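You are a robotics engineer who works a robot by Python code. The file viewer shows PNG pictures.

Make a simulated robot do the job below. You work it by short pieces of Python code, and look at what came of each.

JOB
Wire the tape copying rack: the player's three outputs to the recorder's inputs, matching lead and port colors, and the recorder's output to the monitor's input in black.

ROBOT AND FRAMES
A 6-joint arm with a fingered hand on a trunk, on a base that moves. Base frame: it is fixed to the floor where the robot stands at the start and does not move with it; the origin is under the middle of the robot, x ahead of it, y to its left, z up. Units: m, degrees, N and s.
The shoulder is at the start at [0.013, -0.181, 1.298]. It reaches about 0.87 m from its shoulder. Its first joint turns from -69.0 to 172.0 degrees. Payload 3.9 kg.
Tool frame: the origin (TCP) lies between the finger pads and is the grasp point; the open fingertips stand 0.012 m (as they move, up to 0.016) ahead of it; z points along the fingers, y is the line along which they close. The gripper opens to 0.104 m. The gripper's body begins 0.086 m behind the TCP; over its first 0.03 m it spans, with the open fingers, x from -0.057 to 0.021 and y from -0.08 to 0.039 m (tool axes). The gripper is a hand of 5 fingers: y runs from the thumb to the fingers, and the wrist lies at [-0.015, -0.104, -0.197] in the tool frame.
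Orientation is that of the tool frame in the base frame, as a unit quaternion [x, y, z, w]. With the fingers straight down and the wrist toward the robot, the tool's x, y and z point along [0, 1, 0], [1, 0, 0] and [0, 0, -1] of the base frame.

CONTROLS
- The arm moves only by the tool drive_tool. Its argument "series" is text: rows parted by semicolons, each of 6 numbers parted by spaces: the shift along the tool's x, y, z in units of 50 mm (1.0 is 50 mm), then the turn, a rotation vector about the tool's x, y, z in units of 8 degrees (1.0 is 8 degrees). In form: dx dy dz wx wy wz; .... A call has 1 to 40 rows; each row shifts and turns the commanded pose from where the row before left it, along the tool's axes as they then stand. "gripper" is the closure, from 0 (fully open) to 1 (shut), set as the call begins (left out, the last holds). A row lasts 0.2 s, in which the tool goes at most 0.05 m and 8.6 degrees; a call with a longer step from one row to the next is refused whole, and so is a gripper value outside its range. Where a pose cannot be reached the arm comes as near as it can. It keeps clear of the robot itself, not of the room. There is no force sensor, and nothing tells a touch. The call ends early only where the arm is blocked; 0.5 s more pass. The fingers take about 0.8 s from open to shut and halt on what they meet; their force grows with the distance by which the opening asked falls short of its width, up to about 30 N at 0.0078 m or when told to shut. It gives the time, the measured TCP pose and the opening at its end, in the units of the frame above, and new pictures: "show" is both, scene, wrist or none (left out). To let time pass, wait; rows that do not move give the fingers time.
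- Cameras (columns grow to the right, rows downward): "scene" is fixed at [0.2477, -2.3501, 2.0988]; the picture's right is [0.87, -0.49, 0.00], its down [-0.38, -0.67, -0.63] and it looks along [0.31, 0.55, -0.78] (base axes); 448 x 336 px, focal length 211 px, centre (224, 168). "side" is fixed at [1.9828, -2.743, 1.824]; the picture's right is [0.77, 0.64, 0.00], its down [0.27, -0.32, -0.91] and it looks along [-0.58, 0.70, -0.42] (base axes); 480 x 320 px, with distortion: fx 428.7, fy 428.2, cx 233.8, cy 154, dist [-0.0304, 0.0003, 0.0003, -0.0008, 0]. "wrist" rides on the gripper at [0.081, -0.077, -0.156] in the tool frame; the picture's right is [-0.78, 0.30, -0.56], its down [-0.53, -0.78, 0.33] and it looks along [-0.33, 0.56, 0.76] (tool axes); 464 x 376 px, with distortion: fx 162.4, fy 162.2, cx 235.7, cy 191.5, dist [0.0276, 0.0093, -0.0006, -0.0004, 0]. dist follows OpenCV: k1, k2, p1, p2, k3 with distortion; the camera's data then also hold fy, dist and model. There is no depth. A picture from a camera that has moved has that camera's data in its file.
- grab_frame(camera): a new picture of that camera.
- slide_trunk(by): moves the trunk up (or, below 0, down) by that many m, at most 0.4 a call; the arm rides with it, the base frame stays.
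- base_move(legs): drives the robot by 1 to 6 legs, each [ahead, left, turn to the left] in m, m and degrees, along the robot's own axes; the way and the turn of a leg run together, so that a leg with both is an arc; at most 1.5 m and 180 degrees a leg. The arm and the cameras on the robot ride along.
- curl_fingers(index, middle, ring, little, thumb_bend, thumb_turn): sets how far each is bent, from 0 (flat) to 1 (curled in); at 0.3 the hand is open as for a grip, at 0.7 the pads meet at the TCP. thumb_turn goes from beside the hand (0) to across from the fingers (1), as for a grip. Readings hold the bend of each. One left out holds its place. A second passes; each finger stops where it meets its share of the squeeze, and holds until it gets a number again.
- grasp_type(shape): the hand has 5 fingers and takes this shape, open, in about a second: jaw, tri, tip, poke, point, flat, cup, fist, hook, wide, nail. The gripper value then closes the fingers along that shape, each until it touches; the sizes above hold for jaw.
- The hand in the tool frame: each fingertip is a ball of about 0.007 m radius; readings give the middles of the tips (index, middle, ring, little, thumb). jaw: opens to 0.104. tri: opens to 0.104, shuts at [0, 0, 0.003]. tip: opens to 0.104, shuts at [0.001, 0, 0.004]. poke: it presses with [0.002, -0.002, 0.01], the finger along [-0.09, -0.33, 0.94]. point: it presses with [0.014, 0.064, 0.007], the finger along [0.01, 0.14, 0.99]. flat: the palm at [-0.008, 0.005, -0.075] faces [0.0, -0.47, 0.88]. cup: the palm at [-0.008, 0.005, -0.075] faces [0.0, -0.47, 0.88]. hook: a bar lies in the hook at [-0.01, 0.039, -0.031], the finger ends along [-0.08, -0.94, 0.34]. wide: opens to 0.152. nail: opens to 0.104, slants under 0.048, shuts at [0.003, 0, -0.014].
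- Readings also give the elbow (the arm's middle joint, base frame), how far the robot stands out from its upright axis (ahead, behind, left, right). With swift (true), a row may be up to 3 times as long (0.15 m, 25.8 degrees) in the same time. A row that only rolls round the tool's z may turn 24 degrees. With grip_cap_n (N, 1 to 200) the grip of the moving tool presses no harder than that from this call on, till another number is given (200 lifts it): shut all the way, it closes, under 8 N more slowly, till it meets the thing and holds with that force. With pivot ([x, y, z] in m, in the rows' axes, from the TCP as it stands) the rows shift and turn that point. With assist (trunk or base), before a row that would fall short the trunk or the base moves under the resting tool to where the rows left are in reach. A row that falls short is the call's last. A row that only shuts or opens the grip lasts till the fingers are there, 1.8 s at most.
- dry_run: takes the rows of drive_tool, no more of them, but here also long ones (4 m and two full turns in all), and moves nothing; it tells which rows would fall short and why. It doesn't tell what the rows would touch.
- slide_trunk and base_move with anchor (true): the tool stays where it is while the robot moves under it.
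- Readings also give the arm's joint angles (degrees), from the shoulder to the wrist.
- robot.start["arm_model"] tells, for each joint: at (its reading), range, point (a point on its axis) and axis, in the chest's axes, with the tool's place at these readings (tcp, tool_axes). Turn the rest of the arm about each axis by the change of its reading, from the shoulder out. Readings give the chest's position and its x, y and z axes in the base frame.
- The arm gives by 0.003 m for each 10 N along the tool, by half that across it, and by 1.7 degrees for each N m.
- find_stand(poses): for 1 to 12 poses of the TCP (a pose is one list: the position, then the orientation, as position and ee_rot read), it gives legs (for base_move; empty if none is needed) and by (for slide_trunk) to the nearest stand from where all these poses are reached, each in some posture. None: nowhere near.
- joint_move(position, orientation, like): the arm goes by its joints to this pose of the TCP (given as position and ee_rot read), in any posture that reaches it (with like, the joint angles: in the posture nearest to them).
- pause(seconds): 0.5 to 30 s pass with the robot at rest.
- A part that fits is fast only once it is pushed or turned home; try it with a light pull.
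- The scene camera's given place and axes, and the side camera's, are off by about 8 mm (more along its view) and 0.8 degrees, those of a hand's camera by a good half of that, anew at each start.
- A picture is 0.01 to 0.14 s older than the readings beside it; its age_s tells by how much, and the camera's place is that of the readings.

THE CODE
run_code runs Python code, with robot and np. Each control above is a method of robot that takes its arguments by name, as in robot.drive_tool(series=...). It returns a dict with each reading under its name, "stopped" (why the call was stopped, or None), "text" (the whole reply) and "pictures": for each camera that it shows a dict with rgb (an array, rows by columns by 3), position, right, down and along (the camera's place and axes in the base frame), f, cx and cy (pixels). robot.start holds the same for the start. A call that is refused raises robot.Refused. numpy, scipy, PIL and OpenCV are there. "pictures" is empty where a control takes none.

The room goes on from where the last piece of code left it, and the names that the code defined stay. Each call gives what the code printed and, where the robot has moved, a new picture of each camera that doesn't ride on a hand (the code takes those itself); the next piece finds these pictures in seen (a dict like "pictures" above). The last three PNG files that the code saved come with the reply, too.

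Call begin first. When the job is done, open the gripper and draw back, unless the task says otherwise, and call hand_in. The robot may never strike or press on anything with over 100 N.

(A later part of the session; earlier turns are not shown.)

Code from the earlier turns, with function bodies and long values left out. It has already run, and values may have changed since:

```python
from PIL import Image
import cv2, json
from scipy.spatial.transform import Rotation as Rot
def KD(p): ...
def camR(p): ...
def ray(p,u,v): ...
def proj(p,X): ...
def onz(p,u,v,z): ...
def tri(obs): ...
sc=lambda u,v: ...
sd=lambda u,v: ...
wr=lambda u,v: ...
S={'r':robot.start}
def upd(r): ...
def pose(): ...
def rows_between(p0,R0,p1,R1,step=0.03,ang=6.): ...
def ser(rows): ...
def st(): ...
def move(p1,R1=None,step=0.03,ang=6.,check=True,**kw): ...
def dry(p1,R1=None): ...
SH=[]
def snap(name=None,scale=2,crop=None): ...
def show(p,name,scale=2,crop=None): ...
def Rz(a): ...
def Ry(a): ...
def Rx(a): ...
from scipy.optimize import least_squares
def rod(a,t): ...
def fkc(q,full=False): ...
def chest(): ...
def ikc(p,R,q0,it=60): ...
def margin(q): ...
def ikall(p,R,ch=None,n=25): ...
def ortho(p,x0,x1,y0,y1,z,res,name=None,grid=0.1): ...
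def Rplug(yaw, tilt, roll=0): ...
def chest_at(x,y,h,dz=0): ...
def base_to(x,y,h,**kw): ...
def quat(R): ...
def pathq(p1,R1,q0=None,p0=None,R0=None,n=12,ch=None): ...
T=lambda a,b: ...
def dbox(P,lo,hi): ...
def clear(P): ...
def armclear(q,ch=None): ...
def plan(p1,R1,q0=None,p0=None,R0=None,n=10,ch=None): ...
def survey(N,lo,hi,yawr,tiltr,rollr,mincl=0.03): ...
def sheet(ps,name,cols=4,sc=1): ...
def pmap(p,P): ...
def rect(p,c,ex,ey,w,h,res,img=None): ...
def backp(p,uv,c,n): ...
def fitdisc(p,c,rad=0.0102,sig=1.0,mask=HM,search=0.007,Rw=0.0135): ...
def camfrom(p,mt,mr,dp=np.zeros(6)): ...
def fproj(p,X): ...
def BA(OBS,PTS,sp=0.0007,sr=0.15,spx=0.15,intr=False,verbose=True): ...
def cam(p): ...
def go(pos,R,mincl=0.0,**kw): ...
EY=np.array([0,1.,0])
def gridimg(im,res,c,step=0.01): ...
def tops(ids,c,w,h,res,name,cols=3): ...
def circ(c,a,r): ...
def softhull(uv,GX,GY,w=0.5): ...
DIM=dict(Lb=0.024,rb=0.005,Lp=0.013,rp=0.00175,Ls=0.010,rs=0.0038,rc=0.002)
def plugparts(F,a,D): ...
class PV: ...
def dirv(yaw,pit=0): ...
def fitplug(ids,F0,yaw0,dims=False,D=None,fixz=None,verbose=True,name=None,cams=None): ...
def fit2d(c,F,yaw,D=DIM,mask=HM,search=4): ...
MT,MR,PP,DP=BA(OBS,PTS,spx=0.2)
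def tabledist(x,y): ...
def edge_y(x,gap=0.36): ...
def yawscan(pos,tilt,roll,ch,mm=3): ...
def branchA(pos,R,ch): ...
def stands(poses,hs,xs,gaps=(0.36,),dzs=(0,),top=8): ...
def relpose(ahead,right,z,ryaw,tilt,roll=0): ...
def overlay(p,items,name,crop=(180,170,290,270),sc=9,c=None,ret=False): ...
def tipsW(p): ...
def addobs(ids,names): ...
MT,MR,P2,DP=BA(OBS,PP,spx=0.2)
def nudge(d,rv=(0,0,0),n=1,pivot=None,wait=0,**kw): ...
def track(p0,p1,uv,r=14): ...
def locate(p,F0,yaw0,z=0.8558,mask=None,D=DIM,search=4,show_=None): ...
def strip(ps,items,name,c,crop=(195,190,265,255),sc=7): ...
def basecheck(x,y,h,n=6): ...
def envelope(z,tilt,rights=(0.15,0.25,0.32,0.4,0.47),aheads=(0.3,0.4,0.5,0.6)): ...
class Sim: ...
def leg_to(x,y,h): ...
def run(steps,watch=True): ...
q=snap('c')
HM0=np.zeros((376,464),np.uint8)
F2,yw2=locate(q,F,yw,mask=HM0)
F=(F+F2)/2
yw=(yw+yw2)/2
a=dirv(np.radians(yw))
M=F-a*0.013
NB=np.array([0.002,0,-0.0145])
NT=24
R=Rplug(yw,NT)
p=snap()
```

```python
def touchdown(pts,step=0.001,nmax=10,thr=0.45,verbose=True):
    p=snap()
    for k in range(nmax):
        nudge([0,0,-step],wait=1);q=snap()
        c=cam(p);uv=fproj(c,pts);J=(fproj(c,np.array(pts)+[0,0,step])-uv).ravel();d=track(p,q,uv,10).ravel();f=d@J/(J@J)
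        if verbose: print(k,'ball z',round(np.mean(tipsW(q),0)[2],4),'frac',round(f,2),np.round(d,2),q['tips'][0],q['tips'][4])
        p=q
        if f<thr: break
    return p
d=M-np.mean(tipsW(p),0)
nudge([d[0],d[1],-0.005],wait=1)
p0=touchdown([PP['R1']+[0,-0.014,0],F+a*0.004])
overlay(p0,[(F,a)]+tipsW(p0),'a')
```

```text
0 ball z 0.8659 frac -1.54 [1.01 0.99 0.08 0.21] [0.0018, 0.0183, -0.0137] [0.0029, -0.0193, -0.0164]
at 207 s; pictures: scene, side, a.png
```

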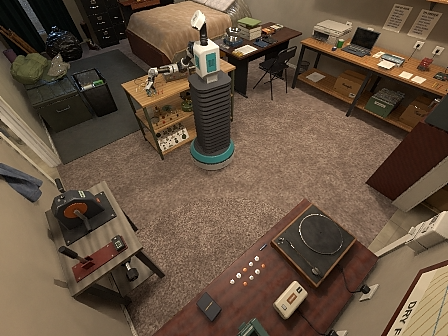

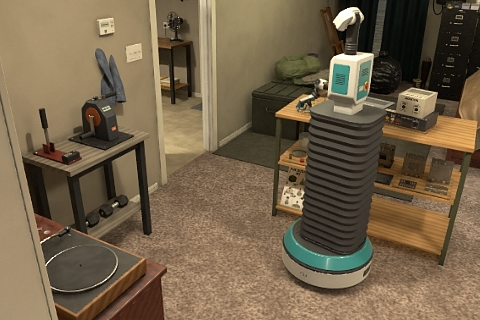

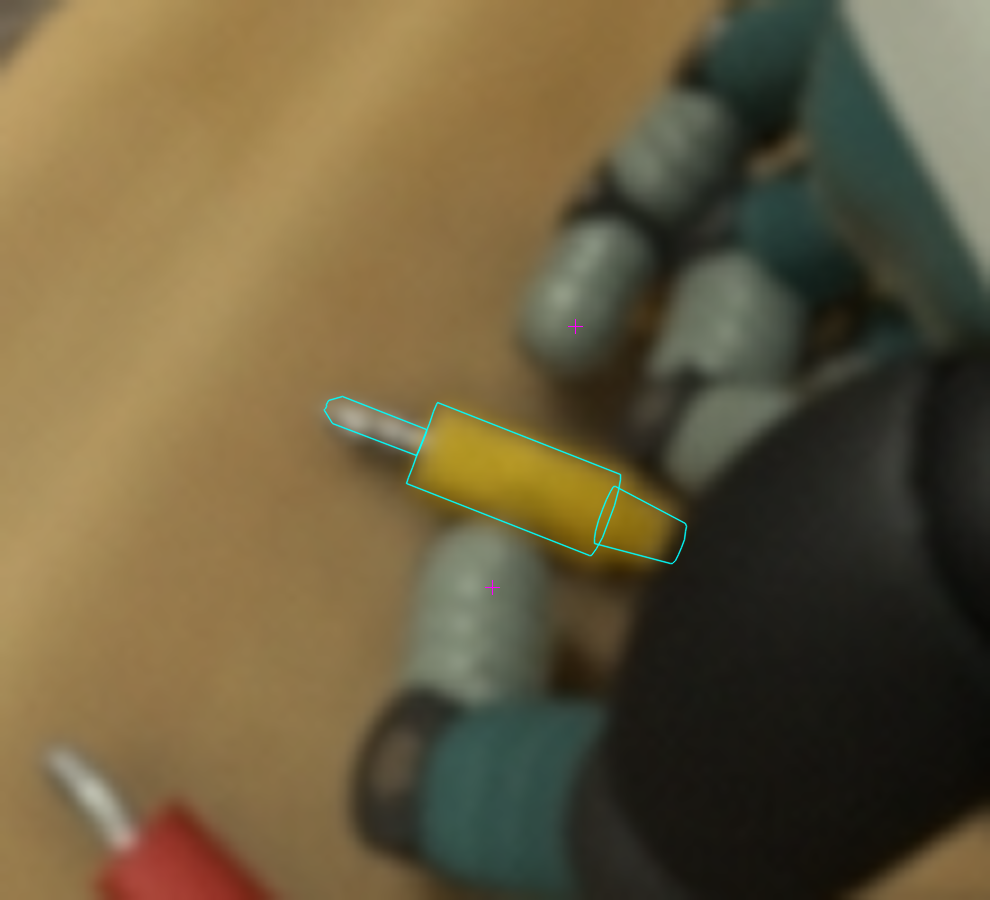

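```python
p0=touchdown([PP['R1']+[0,-0.014,0],F+a*0.004],step=0.0015,nmax=4,thr=-9)
overlay(p0,[(F,a)]+tipsW(p0),'a');print(p0['tips'])
```

```text
0 ball z 0.8651 frac 0.45 [-0.21 -0.29  0.11 -0.13] [0.0018, 0.0183, -0.0137] [0.0029, -0.0193, -0.0164]
1 ball z 0.8625 frac 2.67 [-3.78 -3.41 -0.32 -0.26] [0.0018, 0.0183, -0.0137] [0.0029, -0.0193, -0.0164]
2 ball z 0.8622 frac -2.65 [3.29 3.58 0.08 0.12] [0.0018, 0.0183, -0.0137] [0.0029, -0.0193, -0.0164]
3 ball z 0.8636 frac -0.69 [0.04 0.64 0.25 0.29] [0.0018, 0.0183, -0.0137] [0.0029, -0.0193, -0.0164]
[[0.0018, 0.0183, -0.0137], [-0.0086, -0.004, -0.0471], [-0.0258, -0.0076, -0.0547], [-0.0356, -0.0077, -0.0617], [0.0029, -0.0193, -0.0164]]
at 210 s; pictures: scene, side, a.png
```

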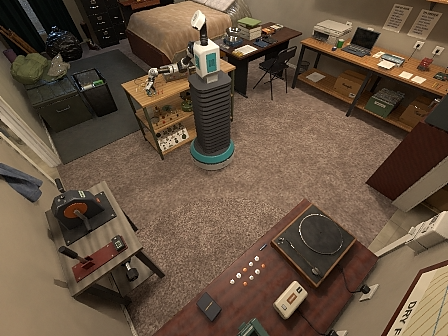

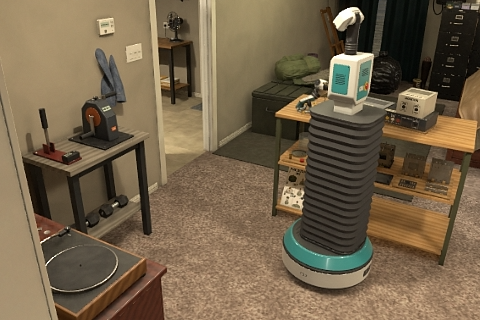

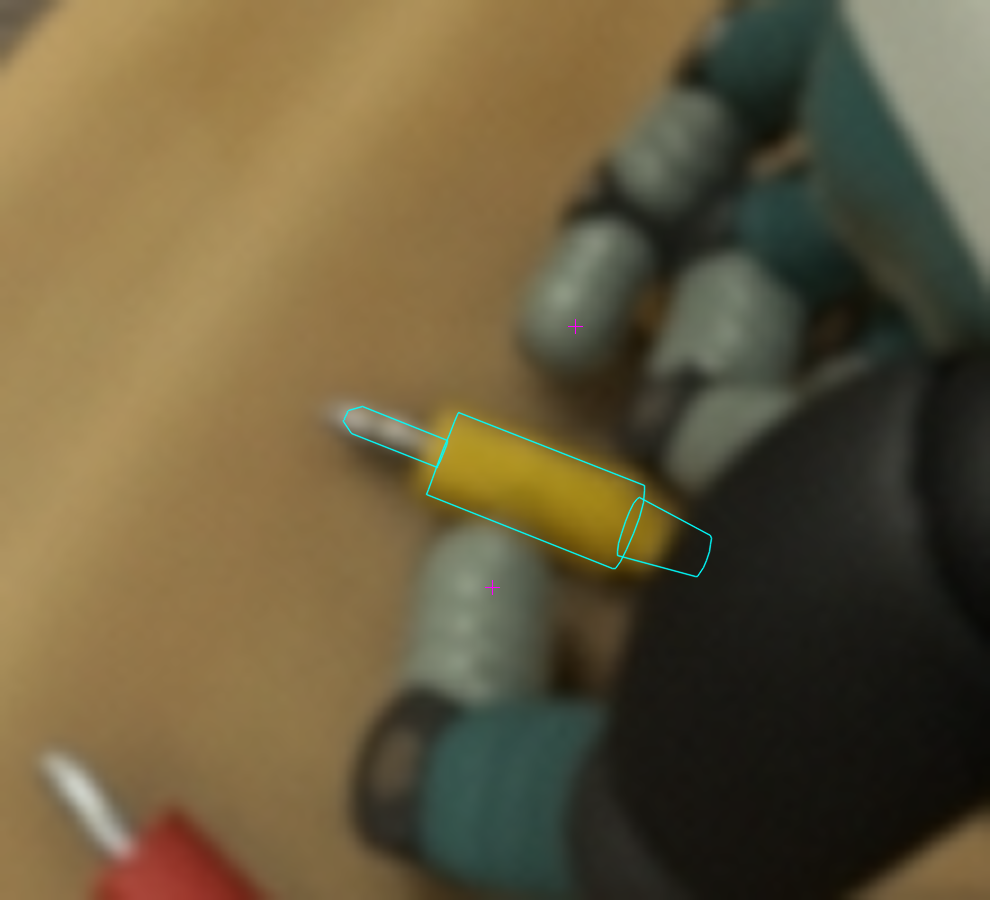

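```python
for x in SH[-9:]:
    print(x['id'],x['tcp'],np.round(Rot.from_matrix(R.T@x['R']).as_rotvec(degrees=True),2))
nudge([0,0,0.004],wait=1);x=snap();print(x['id'],x['tcp'],np.round(Rot.from_matrix(R.T@x['R']).as_rotvec(degrees=True),2),np.mean(tipsW(x),0))
```

```text
56 [ 0.5009 -0.17    0.9382] [-18.97  -8.54  53.54]
57 [ 0.5733 -0.2341  0.8544] [0.36 0.07 0.04]
58 [ 0.5719 -0.2332  0.8512] [-0.01  0.09 -0.2 ]
59 [ 0.5717 -0.2334  0.8512] [-0.04 -0.01 -0.37]
60 [ 0.5717 -0.2334  0.8512] [-0.04 -0.01 -0.37]
61 [ 0.5711 -0.2357  0.8504] [-0.13  0.06 -0.39]
62 [ 0.571  -0.2354  0.8478] [-0.32  0.04 -0.27]
63 [ 0.5707 -0.2356  0.8475] [-0.41  0.11 -0.29]
64 [ 0.5711 -0.2366  0.8489] [-0.63 -0.11 -0.66]
65 [ 0.5718 -0.2348  0.849 ] [-0.37 -0.07 -0.35] [ 0.5711 -0.2314  0.8635]
at 211 s; pictures: scene, side
```

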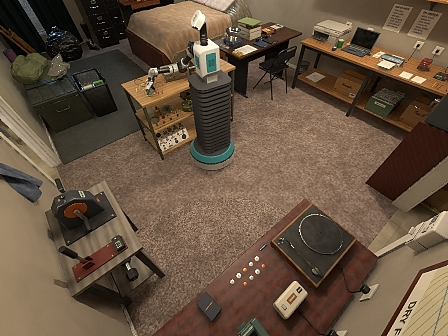

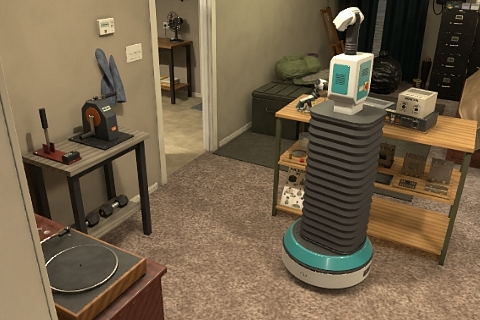

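```python
nudge([0,0,0.06],n=3)
def support(ths,roll=180,ah=0.55,rt_=0.25):
    bx,by,h=S['r']['robot x, y, heading']
    pos=np.array([bx,by,1.02])+Rz(h)@[ah,-rt_,0]
    for th in ths:
        if go(pos,Rplug(h,90+th,roll),0.03,step=0.04,ang=7.5,check=False) is None: continue
        bx_,by_,h_=S['r']['robot x, y, heading'];f_=dirv(np.radians(h_));p,R=pose()
        print(th,'support',round(S['r']['stands out'][0]-(p-[bx_,by_,0])@f_,4),'tips',np.round(np.array(S['r']['fingertips'])@R.T@f_,4))
support([35,30,25,20,15,10,0,-10])
```

```text
35 support -0.0017 tips [-0.0121 -0.0337 -0.03   -0.0302 -0.0151]
30 support -0.0057 tips [-0.0125 -0.0364 -0.0343 -0.0355 -0.0156]
25 support -0.0059 tips [-0.0128 -0.039  -0.0386 -0.0407 -0.0161]
20 support -0.0077 tips [-0.0131 -0.0413 -0.0426 -0.0458 -0.0165]
15 support -0.0069 tips [-0.0133 -0.0433 -0.0463 -0.0505 -0.0166]
10 support -0.0083 tips [-0.0135 -0.0449 -0.0493 -0.0545 -0.0166]
0 support -0.0065 tips [-0.0132 -0.0471 -0.0548 -0.0618 -0.0163]
no IK path 0.8
at 220 s; pictures: scene, side
```

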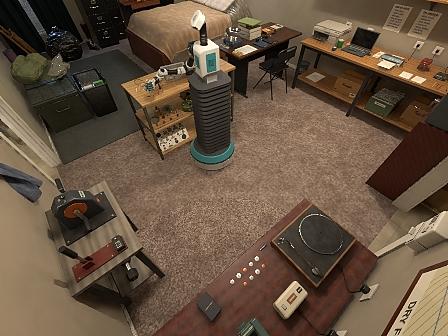

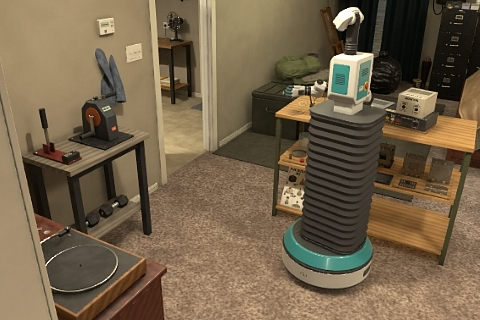

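```python
upd(robot.grasp_type(shape='poke'));print(S['r']['fingertips'])
R=Rplug(255,5,0)
PK=np.array([0.002,-0.002,0.010])
go([0.55,-0.28,0.99],Rplug(270,30),0.02,step=0.04,ang=7.5)
go(np.array([0.551,-0.222,0.885])-R@PK,R,-0.03);upd(robot.pause(seconds=0.5));p=snap('a');st()
tops([p['id']],[0.545,-0.225,0.856],0.12,0.12,0.0002,'b',cols=1)
```

```text
[[0.0013, 0.0072, 0.0049], [-0.0092, -0.0044, -0.0423], [-0.0252, -0.0069, -0.049], [-0.0378, -0.0092, -0.0545], [0.0105, 0.0013, -0.0365]]
t 228.5 pos [0.5503, -0.2213, 0.8954] q [-0.611, 0.79, -0.029, -0.033] w 0.0001 J [6.7, 30.1, 0.0, 103.3, 22.2, -71.7, 22.8] elbow [0.9623, -0.2601, 1.0181]
at 229 s; pictures: scene, side, a.png, b.png
```

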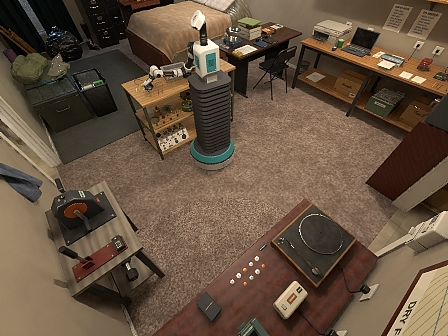

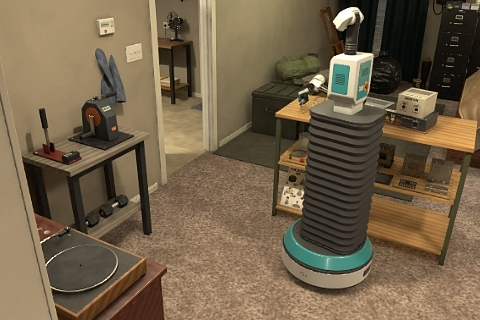

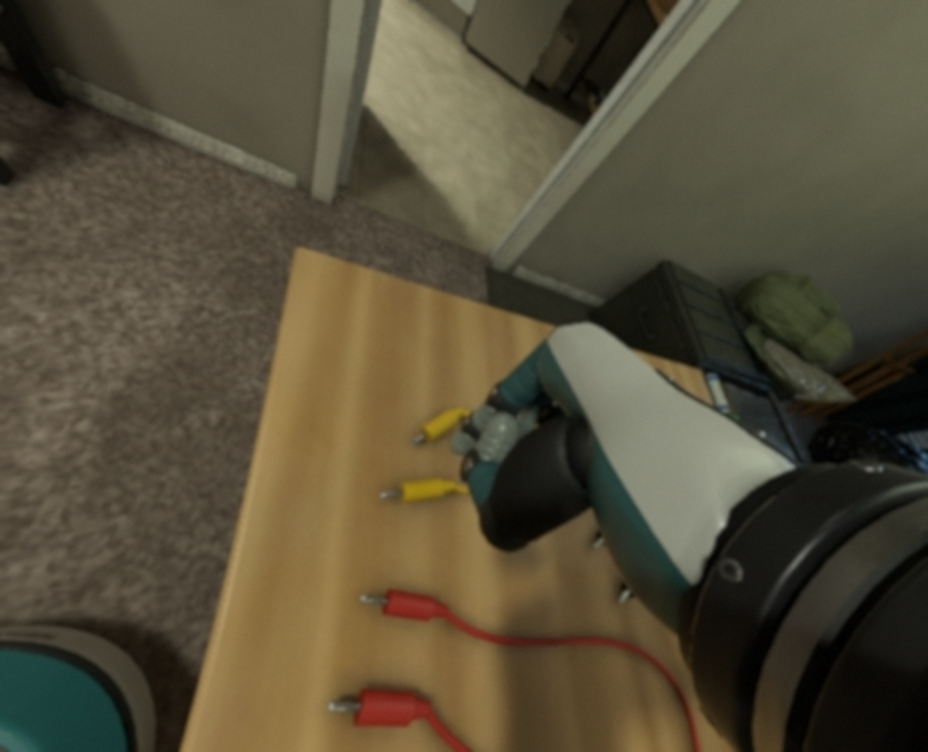

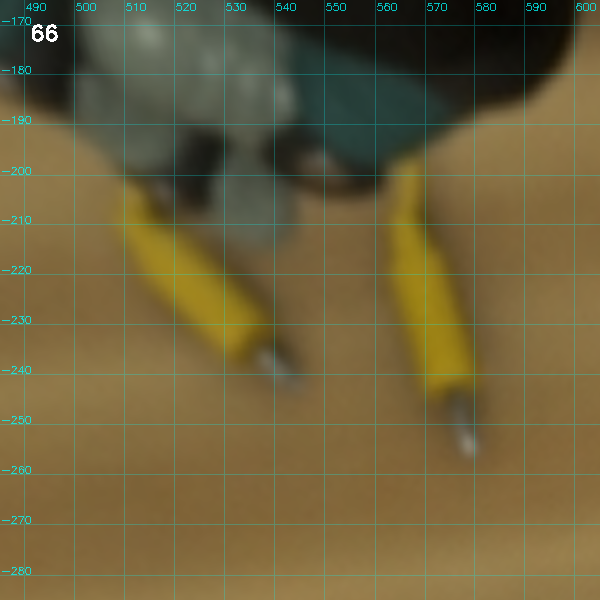

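```python
IB=np.array([0.0013,0.0072,0.0049])
go(np.array([0.549,-0.224,0.875])-R@IB,R,-0.05,step=0.01)
go(np.array([0.549,-0.224,0.8595])-R@IB,R,-0.05,step=0.006);st()
nudge([-0.038,-0.012,0],n=6);st()
nudge([0.006,0.002,0.0]);nudge([0.02,0,0.04],n=3)
upd(robot.grasp_type(shape='nail'));upd(robot.drive_tool(series='0 0 0 0 0 0',gripper=0.78))
R=Rplug(-73,NT)
go(np.array([0.566,-0.205,0.885])-R@NB,R,-0.04);upd(robot.pause(seconds=0.5));p=snap('a');st()
tops([p['id']],[0.545,-0.225,0.856],0.12,0.12,0.0002,'b',cols=1)
```

```text
t 230.3 pos [0.5567, -0.2252, 0.8652] q [-0.608, 0.793, -0.025, -0.035] w 0.0001 J [4.3, 27.7, 0.0, 101.1, 19.5, -67.2, 22.3] elbow [0.9696, -0.2743, 1.0085]
t 231.9 pos [0.518, -0.2371, 0.865] q [-0.608, 0.793, -0.025, -0.035] w 0.0001 J [12.3, 22.0, 0.0, 93.6, 15.9, -68.2, 18.0] elbow [0.9296, -0.3031, 1.0028]
t 239.2 pos [0.5663, -0.2085, 0.8697] q [0.786, -0.583, 0.167, 0.123] w 0.0226 J [13.5, 43.7, 0.0, 80.9, 77.3, -70.1, -19.8] elbow [0.9385, -0.2017, 1.0695]
at 239 s; pictures: scene, side, a.png, b.png
```

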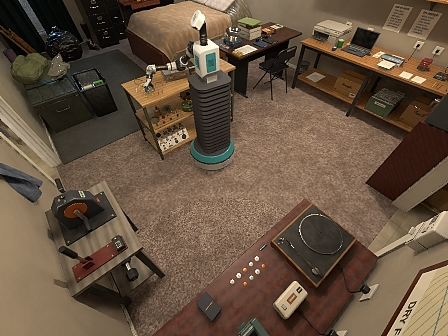

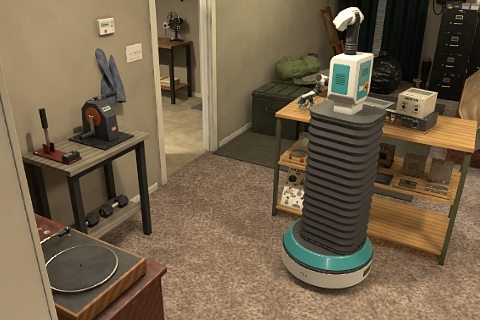

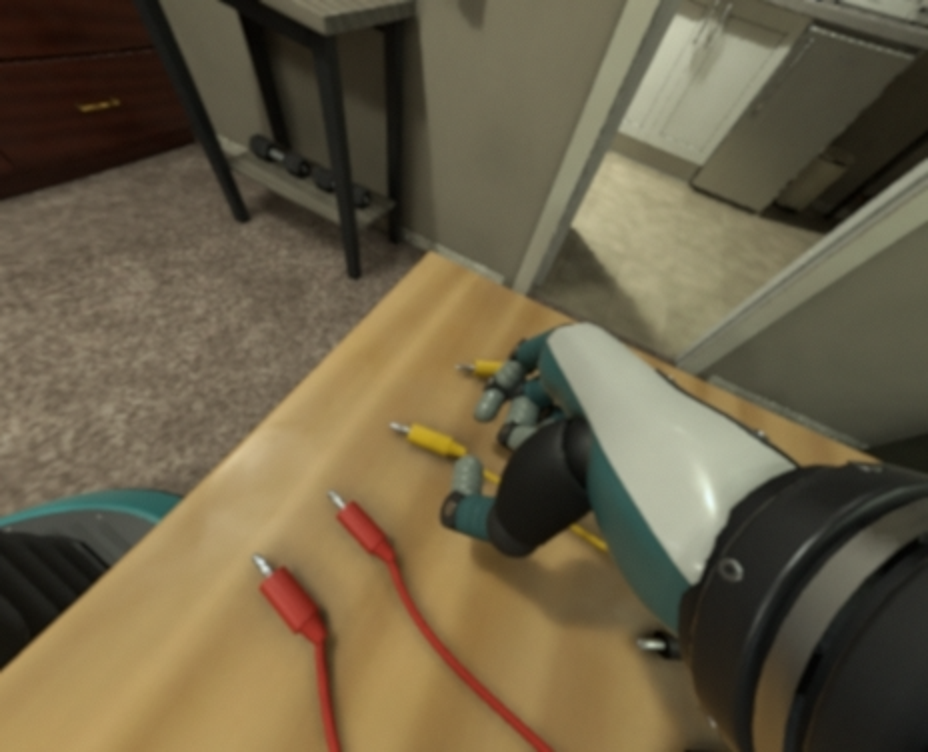

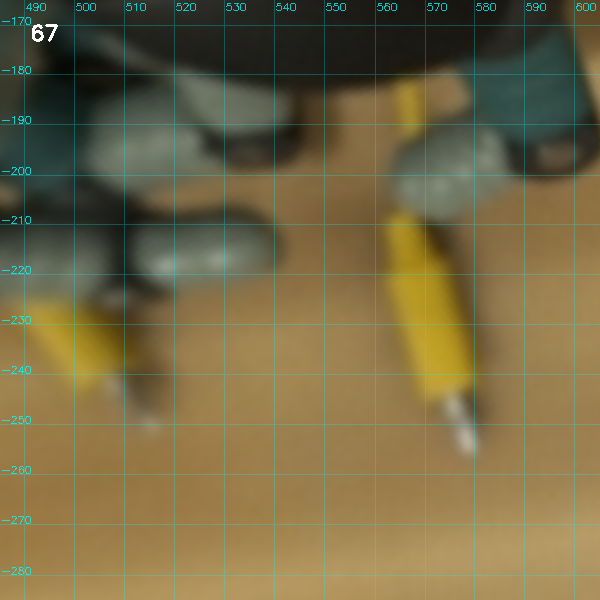

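```python
F,yw=locate(p,F,yw,mask=HM0);a=dirv(np.radians(yw));M=F-a*0.013
R=Rplug(yw,NT)
go(np.r_[M[:2],0.868]-R@NB,R,-0.06,step=0.01);upd(robot.pause(seconds=0.5));p=snap()
d=M-np.mean(tipsW(p),0);print(d,p['tcp'])
nudge([d[0],d[1],0.8445-p['tcp'][2]],n=4,wait=1);x=snap();print(x['tcp'],x['tips'][0],x['tips'][4])
nudge([0,0,-0.002],wait=1);p0=snap();print(p0['tcp'],p0['tips'][0],p0['tips'][4])
r=upd(robot.drive_tool(series='0 0 0 0 0 0',gripper=1.0,grip_cap_n=5));upd(robot.pause(seconds=1.0));p1=snap();print(p1['tcp'],p1['tips'][0],p1['tips'][4],S['r']['gripper_width'])
nudge([0,0,0.016],n=2,wait=1);p2=snap();print(p2['tcp'],p2['tips'][0],p2['tips'][4],S['r']['gripper_width'])
c0=cam(p0);CROP=(205,185,275,260)
strip([p0,p1,p2],[(F,a)],'a',c0,crop=CROP,sc=9)
```

```text
F [ 0.5749 -0.243   0.8558] yaw -74.0 rms 6.1 frac 1.00
[-0.001   0.0008 -0.0147] [ 0.5728 -0.2347  0.8562]
[ 0.5725 -0.2345  0.8436] [0.0031, 0.0176, -0.0138] [0.0024, -0.019, -0.0157]
[ 0.572  -0.2344  0.8433] [0.0024, 0.0177, -0.0145] [0.0024, -0.019, -0.0157]
[ 0.5715 -0.2341  0.8431] [0.0045, 0.0085, -0.0144] [0.0028, -0.0141, -0.0152] 0.0059
[ 0.573  -0.2327  0.8572] [0.004, 0.0079, -0.0131] [0.0033, -0.0149, -0.0153] 0.0065
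at 246 s; pictures: scene, side, a.png
```

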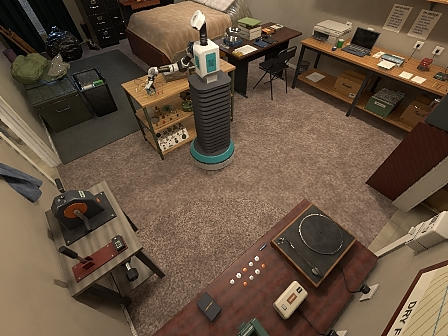

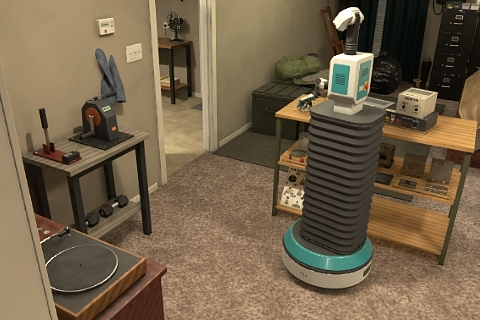

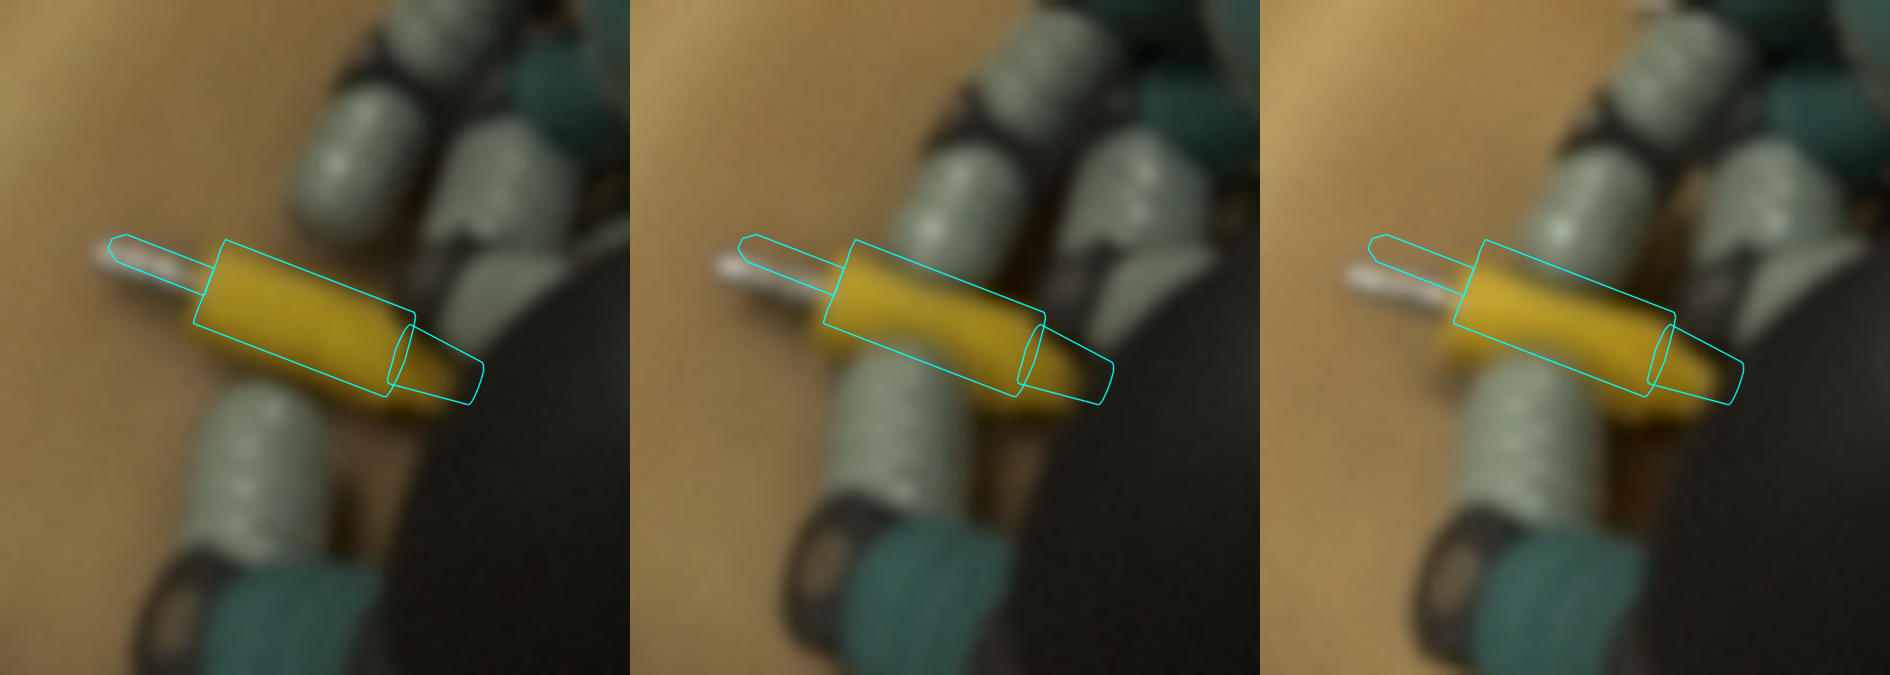

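```python
def gs(p): t=np.array(p['tips']);return 'gap %.1f'%(1e3*np.linalg.norm(t[0]-t[4])),p['tips'][0],p['tips'][4]
ps=[p2]
for k in range(2):
    nudge([0.03,0.0,0.015],rv=[0,0,-15],n=3);nudge([-0.03,0.0,-0.015],rv=[0,0,15],n=3)
upd(robot.pause(seconds=5));ps.append(snap());print(gs(ps[-1]))
upd(robot.drive_tool(series='0 0 0 0 0 0',gripper=1.0,grip_cap_n=10));upd(robot.pause(seconds=2));ps.append(snap());print(gs(ps[-1]))
for k in range(2):
    nudge([0.03,0.0,0.015],rv=[0,0,-15],n=3);nudge([-0.03,0.0,-0.015],rv=[0,0,15],n=3)
upd(robot.pause(seconds=5));ps.append(snap());print(gs(ps[-1]))
strip(ps,[(F,a)],'a',c0,crop=CROP,sc=7)
```

```text
('gap 21.7', [0.0036, 0.0067, -0.013], [0.0033, -0.0149, -0.0153])
('gap 21.2', [0.0036, 0.0067, -0.013], [0.0036, -0.0144, -0.0149])
('gap 20.7', [0.0036, 0.0067, -0.013], [0.0029, -0.0139, -0.0151])
at 267 s; pictures: scene, side, a.png
```

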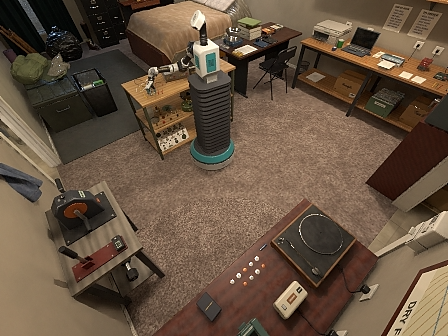

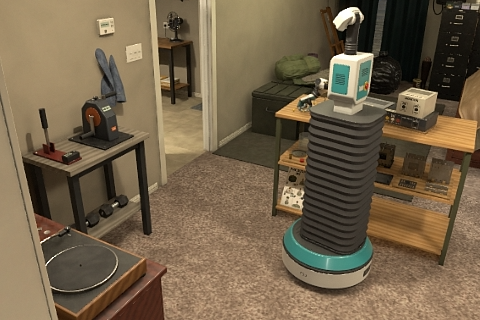

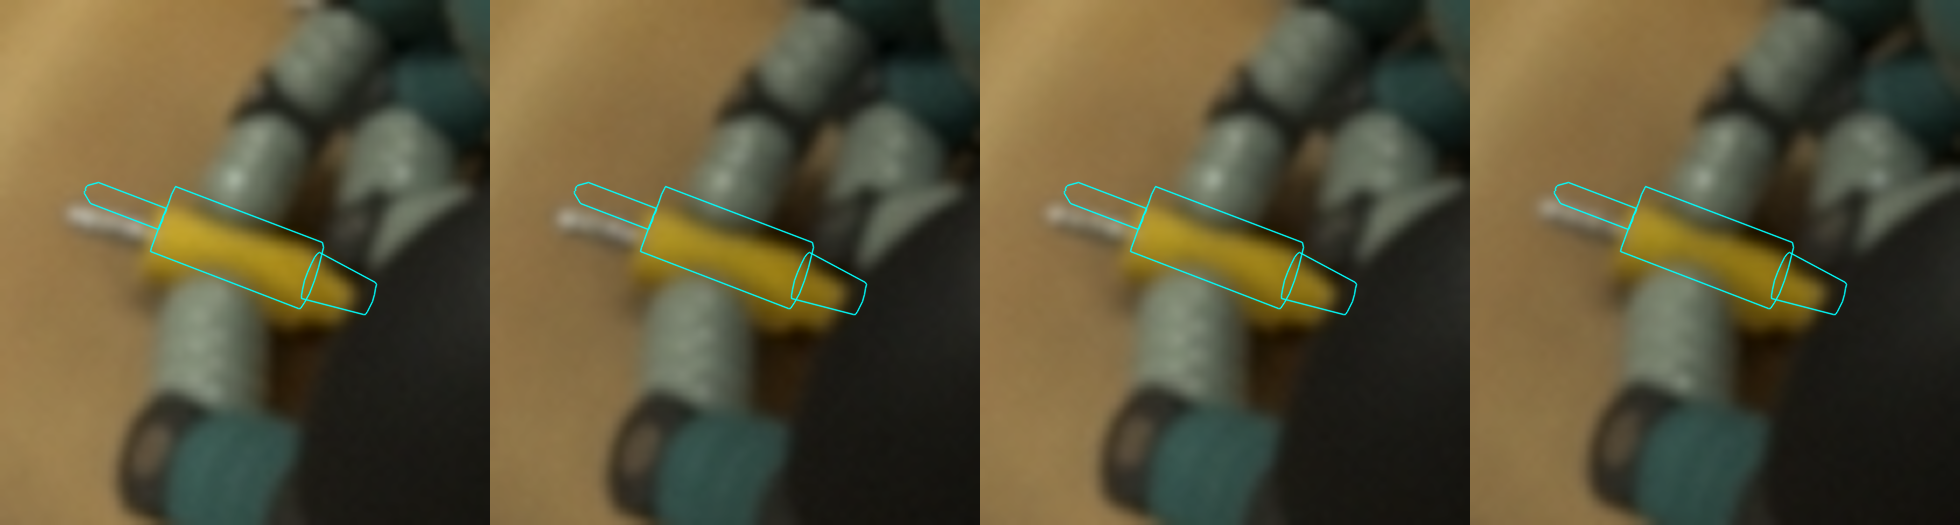

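```python
ps=[ps[-1]]
for k in range(3):
    upd(robot.pause(seconds=8));ps.append(snap());print(gs(ps[-1]),S['r']['gripper_width'],S['r']['bend'])
strip(ps,[(F,a)],'a',c0,crop=CROP,sc=7)
```

```text
('gap 20.7', [0.0036, 0.0067, -0.013], [0.0029, -0.0139, -0.0151]) 0.0054 [0.75, 0.99, 1.0, 1.0, 0.5, 1.0]
('gap 20.8', [0.0036, 0.0067, -0.013], [0.0023, -0.014, -0.0141]) 0.0048 [0.75, 0.99, 1.0, 1.0, 0.5, 1.0]
('gap 20.6', [0.0036, 0.0067, -0.013], [0.0027, -0.0138, -0.0146]) 0.0048 [0.75, 0.99, 1.0, 1.0, 0.5, 1.0]
at 291 s; pictures: scene, side, a.png
```

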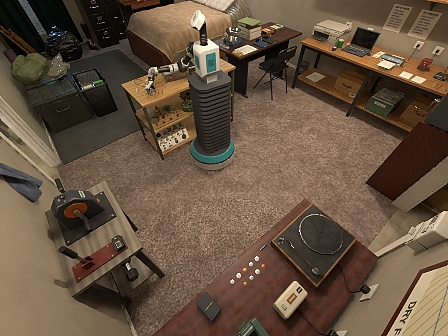

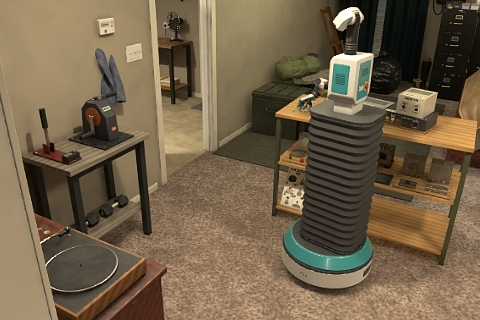

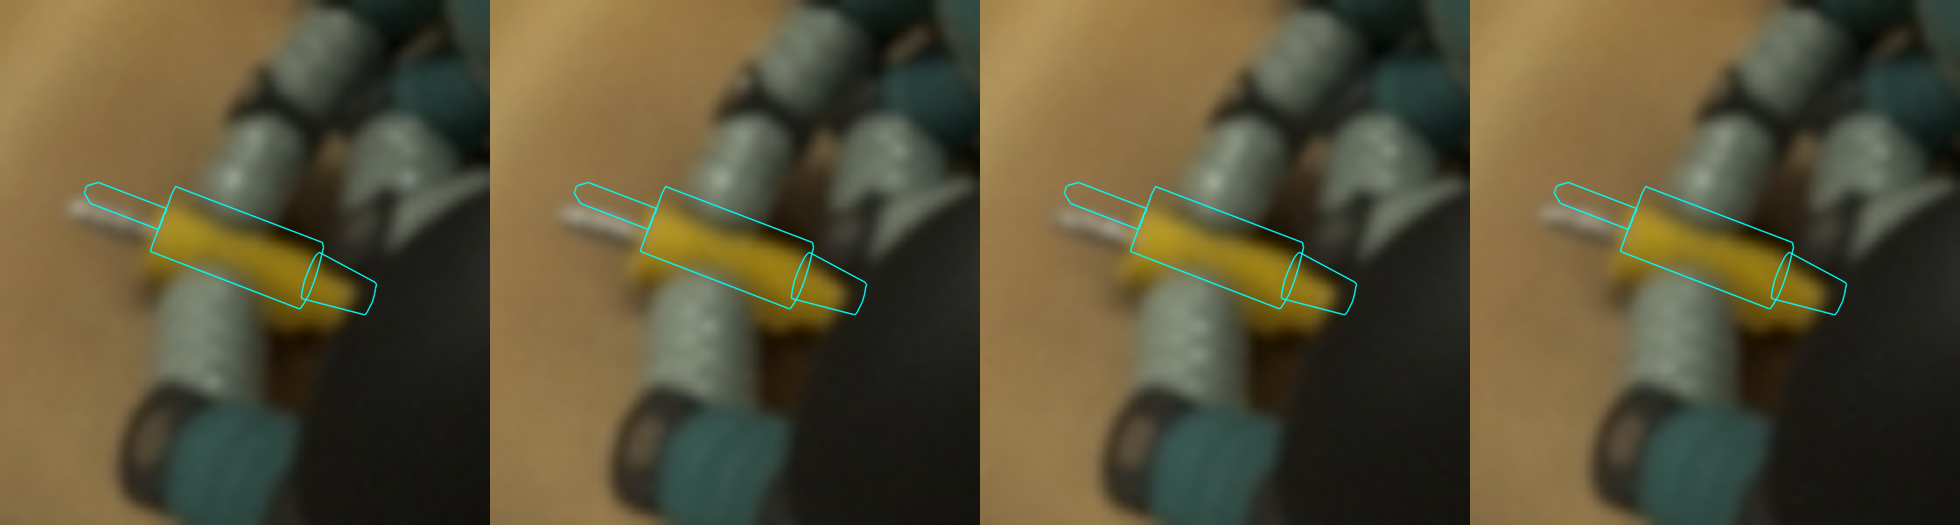

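```python
ps=[ps[-1]]
for j in range(3):
    for k in range(2):
        nudge([0.04,0.02,0.025],rv=[0,0,-25],n=4);nudge([-0.04,-0.02,-0.025],rv=[0,0,25],n=4)
    ps.append(snap());print(gs(ps[-1]),S['r']['gripper_width'],S['r']['bend'])
strip(ps,[(F,a)],'a',c0,crop=CROP,sc=7);st()
```

```text
('gap 20.6', [0.0036, 0.0067, -0.013], [0.0027, -0.0138, -0.0146]) 0.0049 [0.75, 1.0, 1.0, 1.0, 0.5, 1.0]
('gap 21.3', [0.0036, 0.0067, -0.013], [0.0031, -0.0144, -0.0157]) 0.0053 [0.75, 1.0, 1.0, 1.0, 0.5, 1.0]
('gap 21.6', [0.0036, 0.0067, -0.013], [0.0026, -0.0148, -0.015]) 0.0051 [0.75, 1.0, 1.0, 1.0, 0.5, 1.0]
t 309.7 pos [0.5747, -0.2349, 0.8556] q [0.778, -0.589, 0.17, 0.136] w 0.0051 J [9.6, 42.0, 0.0, 85.1, 75.9, -66.7, -16.7] elbow [0.9541, -0.2077, 1.0591]
at 310 s; pictures: scene, side, a.png
```

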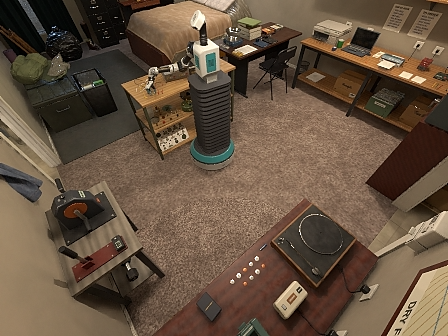

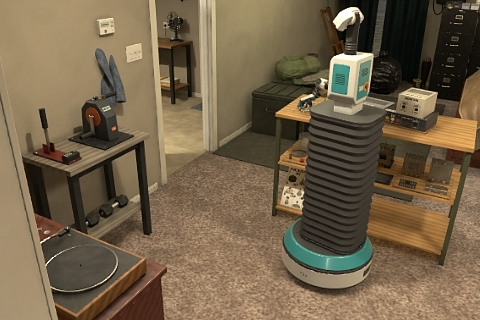

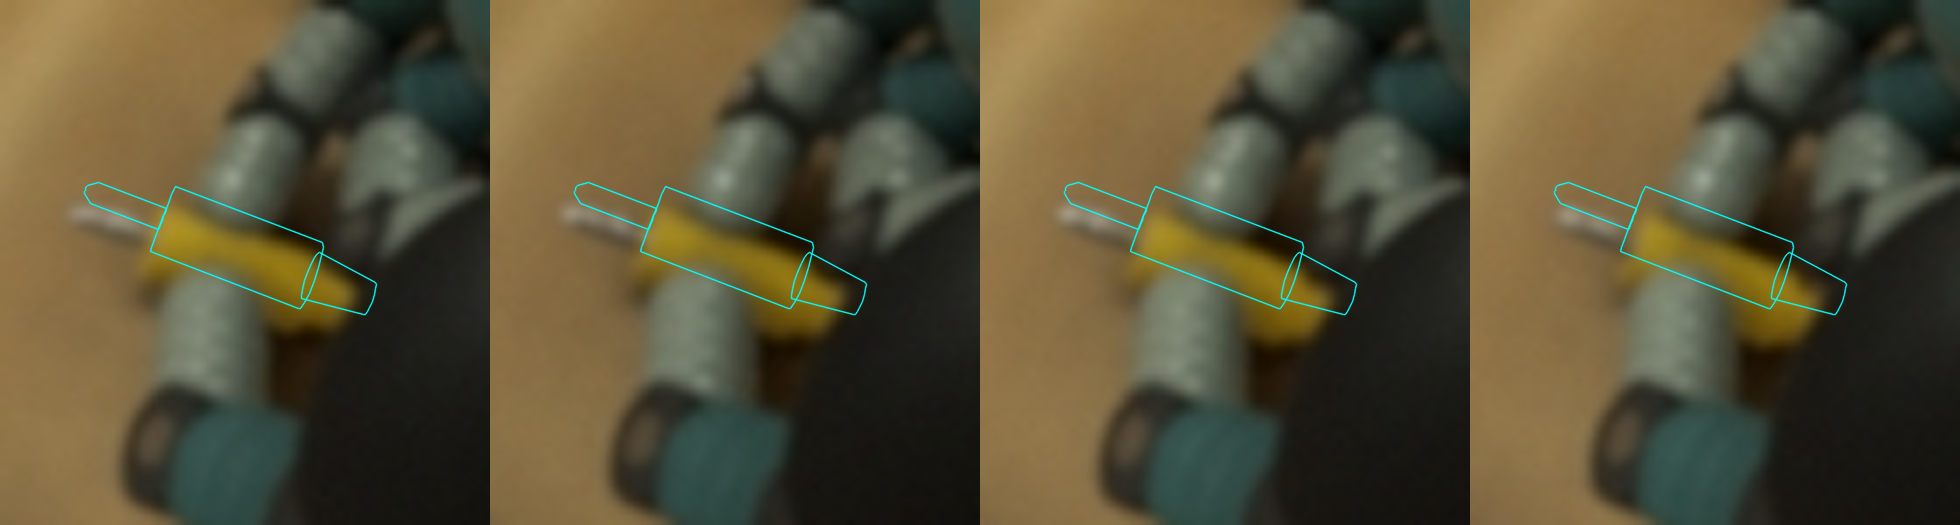

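```python
def toolcam(p):
    c=dict(p);c['position']=MT;c['right'],c['down'],c['along']=MR.T;return c
def fingermask(p,ri=0.0072,rt=0.0088):
    c=toolcam(p);m=np.zeros((376,464),np.uint8);t=np.array(p['tips'])
    for tip,r,dv in ((t[0],ri,[0,0.02,-0.002]),(t[4],rt,[0,-0.02,0.002])):
        for s_ in np.linspace(0,1,8):
            X=tip+s_*np.array(dv);u=fproj(c,X)[0]+[-0.5,0];rr=162*r/np.linalg.norm(X-MT)
            cv2.circle(m,(int(round(u[0]*16)),int(round(u[1]*16))),int((rr+1.0)*16),1,-1,8,4)
    cv2.fillPoly(m,[np.array([(247,250),(251,232),(256,223),(249,218),(249,205),(300,190),(300,270)])],1)
    return m
def axis_t(yaw,tilt): return np.array([np.cos(tilt)*np.cos(yaw),np.sin(yaw),np.sin(tilt)*np.cos(yaw)])
def inhand(p,tilt0=20,off0=0.013,D=None,name=None,verbose=True,mask=None,tsd=30,zsd=1.5):
    D=D or DIM;c=toolcam(p);t=np.array(p['tips']);mid=(t[0]+t[4])/2+[0,0.0005,0];mask=fingermask(p) if mask is None else mask
    x0=np.array([off0*1e3,0,1.5,0,tilt0/3.])
    def un(x):
        a=axis_t(np.radians(x[3]*3),np.radians(x[4]*3));n=np.array([-np.sin(np.radians(x[4]*3)),0,np.cos(np.radians(x[4]*3))])
        return mid+1e-3*(x[0]*a+x[1]*EY+x[2]*n),a
    x=x0
    for it in range(2):
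        v=PV(c,*un(x),D,mask,pad=5 if it==0 else 4)
        def f(x): return np.r_[v.res(*un(x),D)/15,x[1]/1.0,(x[2]-1.5)/zsd,(x[4]*3-tilt0)/tsd]
        def jac(x):
            r0=f(x);return np.stack([(f(x+0.05*e)-r0)/0.05 for e in np.eye(5)],1)
        s=least_squares(f,x,jac=jac,max_nfev=20,xtol=1e-3);x=s.x
    F,a=un(x);sd=np.sqrt(np.diag(np.linalg.inv(s.jac.T@s.jac)))
    if verbose: print(p['id'],'along %.1f y %.1f out %.1f yaw %.1f tilt %.1f'%(x[0],x[1],x[2],x[3]*3,x[4]*3),'sd',np.round(sd*[1,1,1,3,3],1),'rms %.1f'%(15*np.sqrt(np.mean(s.fun**2))),'tip',F+a*D['Lp'])
    return F,a
DIM.update(rb=0.0057,Lp=0.0135,rs=0.0042)
res_=[];sel=[p2,SH[-11],SH[-7],SH[-4],SH[-3],SH[-2],SH[-1]]
for x in sel: res_.append(inhand(x))
Image.fromarray(np.hstack([overlay(x,[r_],None,crop=CROP,sc=7,c=toolcam(x),ret=True) for x,r_ in list(zip(sel,res_))[::2]])).save('a.png')
```

```text
72 along 12.0 y -1.3 out -0.3 yaw 0.1 tilt 27.7 sd [0.2 0.4 0.8 1.1 2.3] rms 8.4 tip [ 0.0264 -0.0042 -0.0026]
71 along 13.0 y -1.7 out -0.9 yaw -2.3 tilt 20.5 sd [0.1 0.4 0.7 1.  2. ] rms 9.4 tip [ 0.0288 -0.005  -0.0064]
75 along 12.2 y -1.1 out -0.5 yaw 2.6 tilt 27.2 sd [0.2 0.4 0.8 1.5 3.1] rms 7.9 tip [ 0.0263 -0.003  -0.0027]
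78 along 11.8 y -1.0 out -0.1 yaw 4.8 tilt 33.7 sd [0.2 0.4 0.9 1.1 2.3] rms 7.8 tip [ 0.0242 -0.0019  0.0001]
79 along 11.3 y -1.9 out -0.9 yaw 4.2 tilt 28.8 sd [0.3 0.4 0.9 1.6 3.3] rms 8.0 tip [ 0.0253 -0.0032 -0.0027]
80 along 10.4 y -2.0 out -0.3 yaw 8.0 tilt 33.3 sd [0.2 0.4 0.9 1.2 2.6] rms 9.2 tip [ 0.0233 -0.0021 -0.0016]
81 along 9.9 y -2.1 out -0.9 yaw 9.1 tilt 34.7 sd [0.2 0.3 0.7 1.2 2.8] rms 9.3 tip [ 0.0226 -0.0019 -0.0016]
at 310 s; pictures: a.png
```

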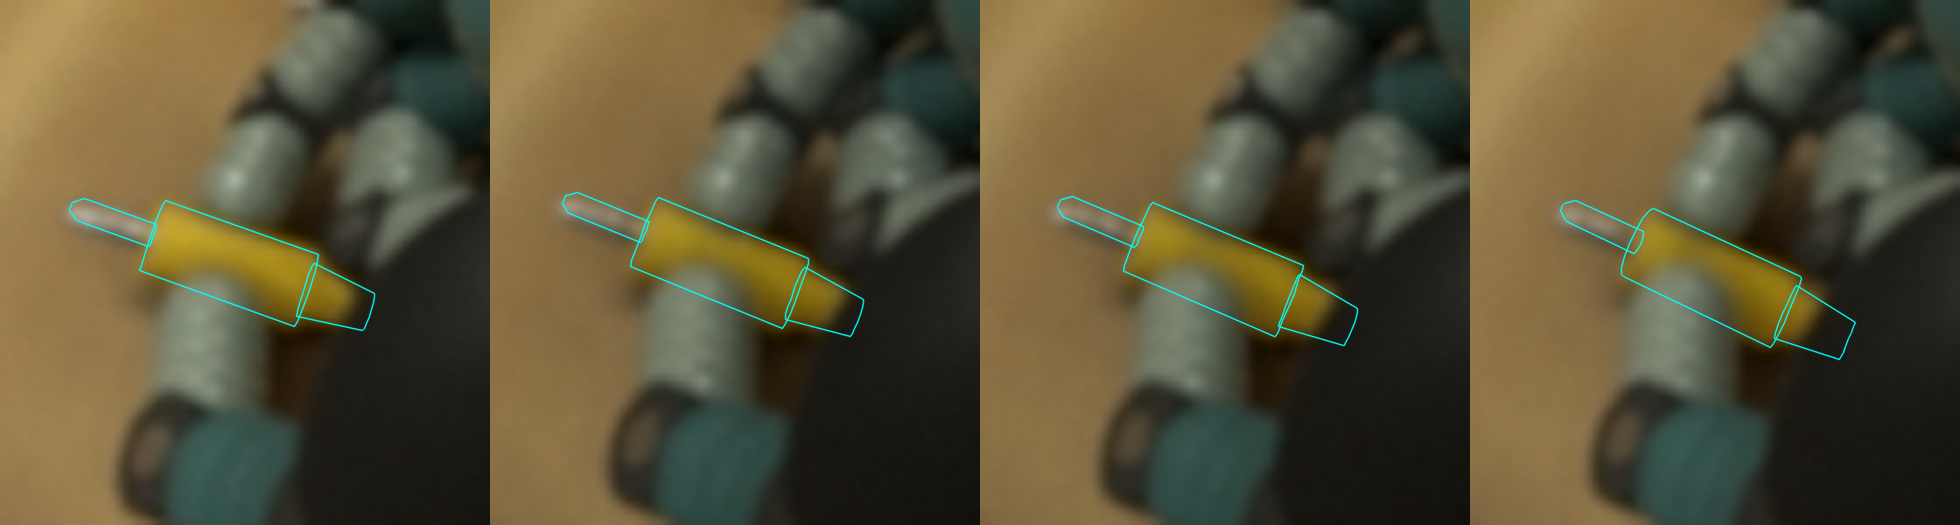

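```python
for x in [p2,SH[-1]]:
    for t0_ in [-10,0,10,20,30,45]:
        inhand(x,t0_,tsd=0.3)
Image.fromarray(np.hstack([cv2.resize(x['rgb'][205:240,210:260],None,fx=18,fy=18,interpolation=cv2.INTER_LANCZOS4) for x in (p2,SH[-1])])).save('a.png')
```

```text
72 along 14.7 y -6.4 out -6.3 yaw 10.8 tilt -9.5 sd [0.5 0.4 0.6 0.5 0.3] rms 13.6 tip [ 0.0299 -0.0041 -0.025 ]
72 along 10.1 y 2.8 out -1.0 yaw -10.3 tilt 0.0 sd [0.6 0.4 1.  0.4 0.3] rms 11.6 tip [ 0.0268 -0.0044 -0.0152]
72 along 12.6 y -2.1 out -2.3 yaw -7.9 tilt 10.2 sd [0.3 0.4 0.8 0.3 0.3] rms 8.6 tip [ 0.0295 -0.0087 -0.0118]
72 along 12.1 y -1.5 out -0.9 yaw -3.5 tilt 20.0 sd [0.1 0.4 0.8 0.3 0.3] rms 8.3 tip [ 0.028  -0.0061 -0.0063]
72 along 11.8 y -1.4 out -0.5 yaw 1.2 tilt 29.9 sd [0.1 0.4 0.8 0.3 0.3] rms 8.4 tip [ 0.0258 -0.0039 -0.002 ]
72 along 11.4 y -1.5 out -0.7 yaw 7.9 tilt 44.7 sd [0.2 0.3 0.7 0.3 0.3] rms 8.7 tip [ 0.0217 -0.0011  0.0026]
81 along 0.3 y 1.8 out 0.4 yaw -11.2 tilt -10.1 sd [0.7 0.4 0.9 0.6 0.3] rms 8.6 tip [ 0.0165 -0.0044 -0.016 ]
81 along 2.8 y 3.5 out 1.3 yaw -3.3 tilt -0.1 sd [0.7 0.5 1.  0.6 0.3] rms 9.4 tip [ 0.0194 -0.0009 -0.0127]
81 along 10.6 y -2.7 out -2.3 yaw -2.0 tilt 10.2 sd [0.3 0.3 0.7 0.4 0.3] rms 9.6 tip [ 0.0272 -0.0071 -0.012 ]
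81 along 10.3 y -2.2 out -1.0 yaw 2.6 tilt 20.0 sd [0.2 0.4 0.7 0.4 0.3] rms 9.4 tip [ 0.0258 -0.0046 -0.0068]
81 along 10.0 y -1.8 out -0.2 yaw 6.9 tilt 29.9 sd [0.2 0.3 0.7 0.4 0.3] rms 9.3 tip [ 0.0235 -0.0025 -0.0025]
81 along 9.9 y -2.5 out 1.4 yaw 8.0 tilt 45.0 sd [0.3 0.4 0.9 0.4 0.3] rms 9.3 tip [ 0.0185 -0.0028  0.0034]
at 310 s; pictures: a.png
```

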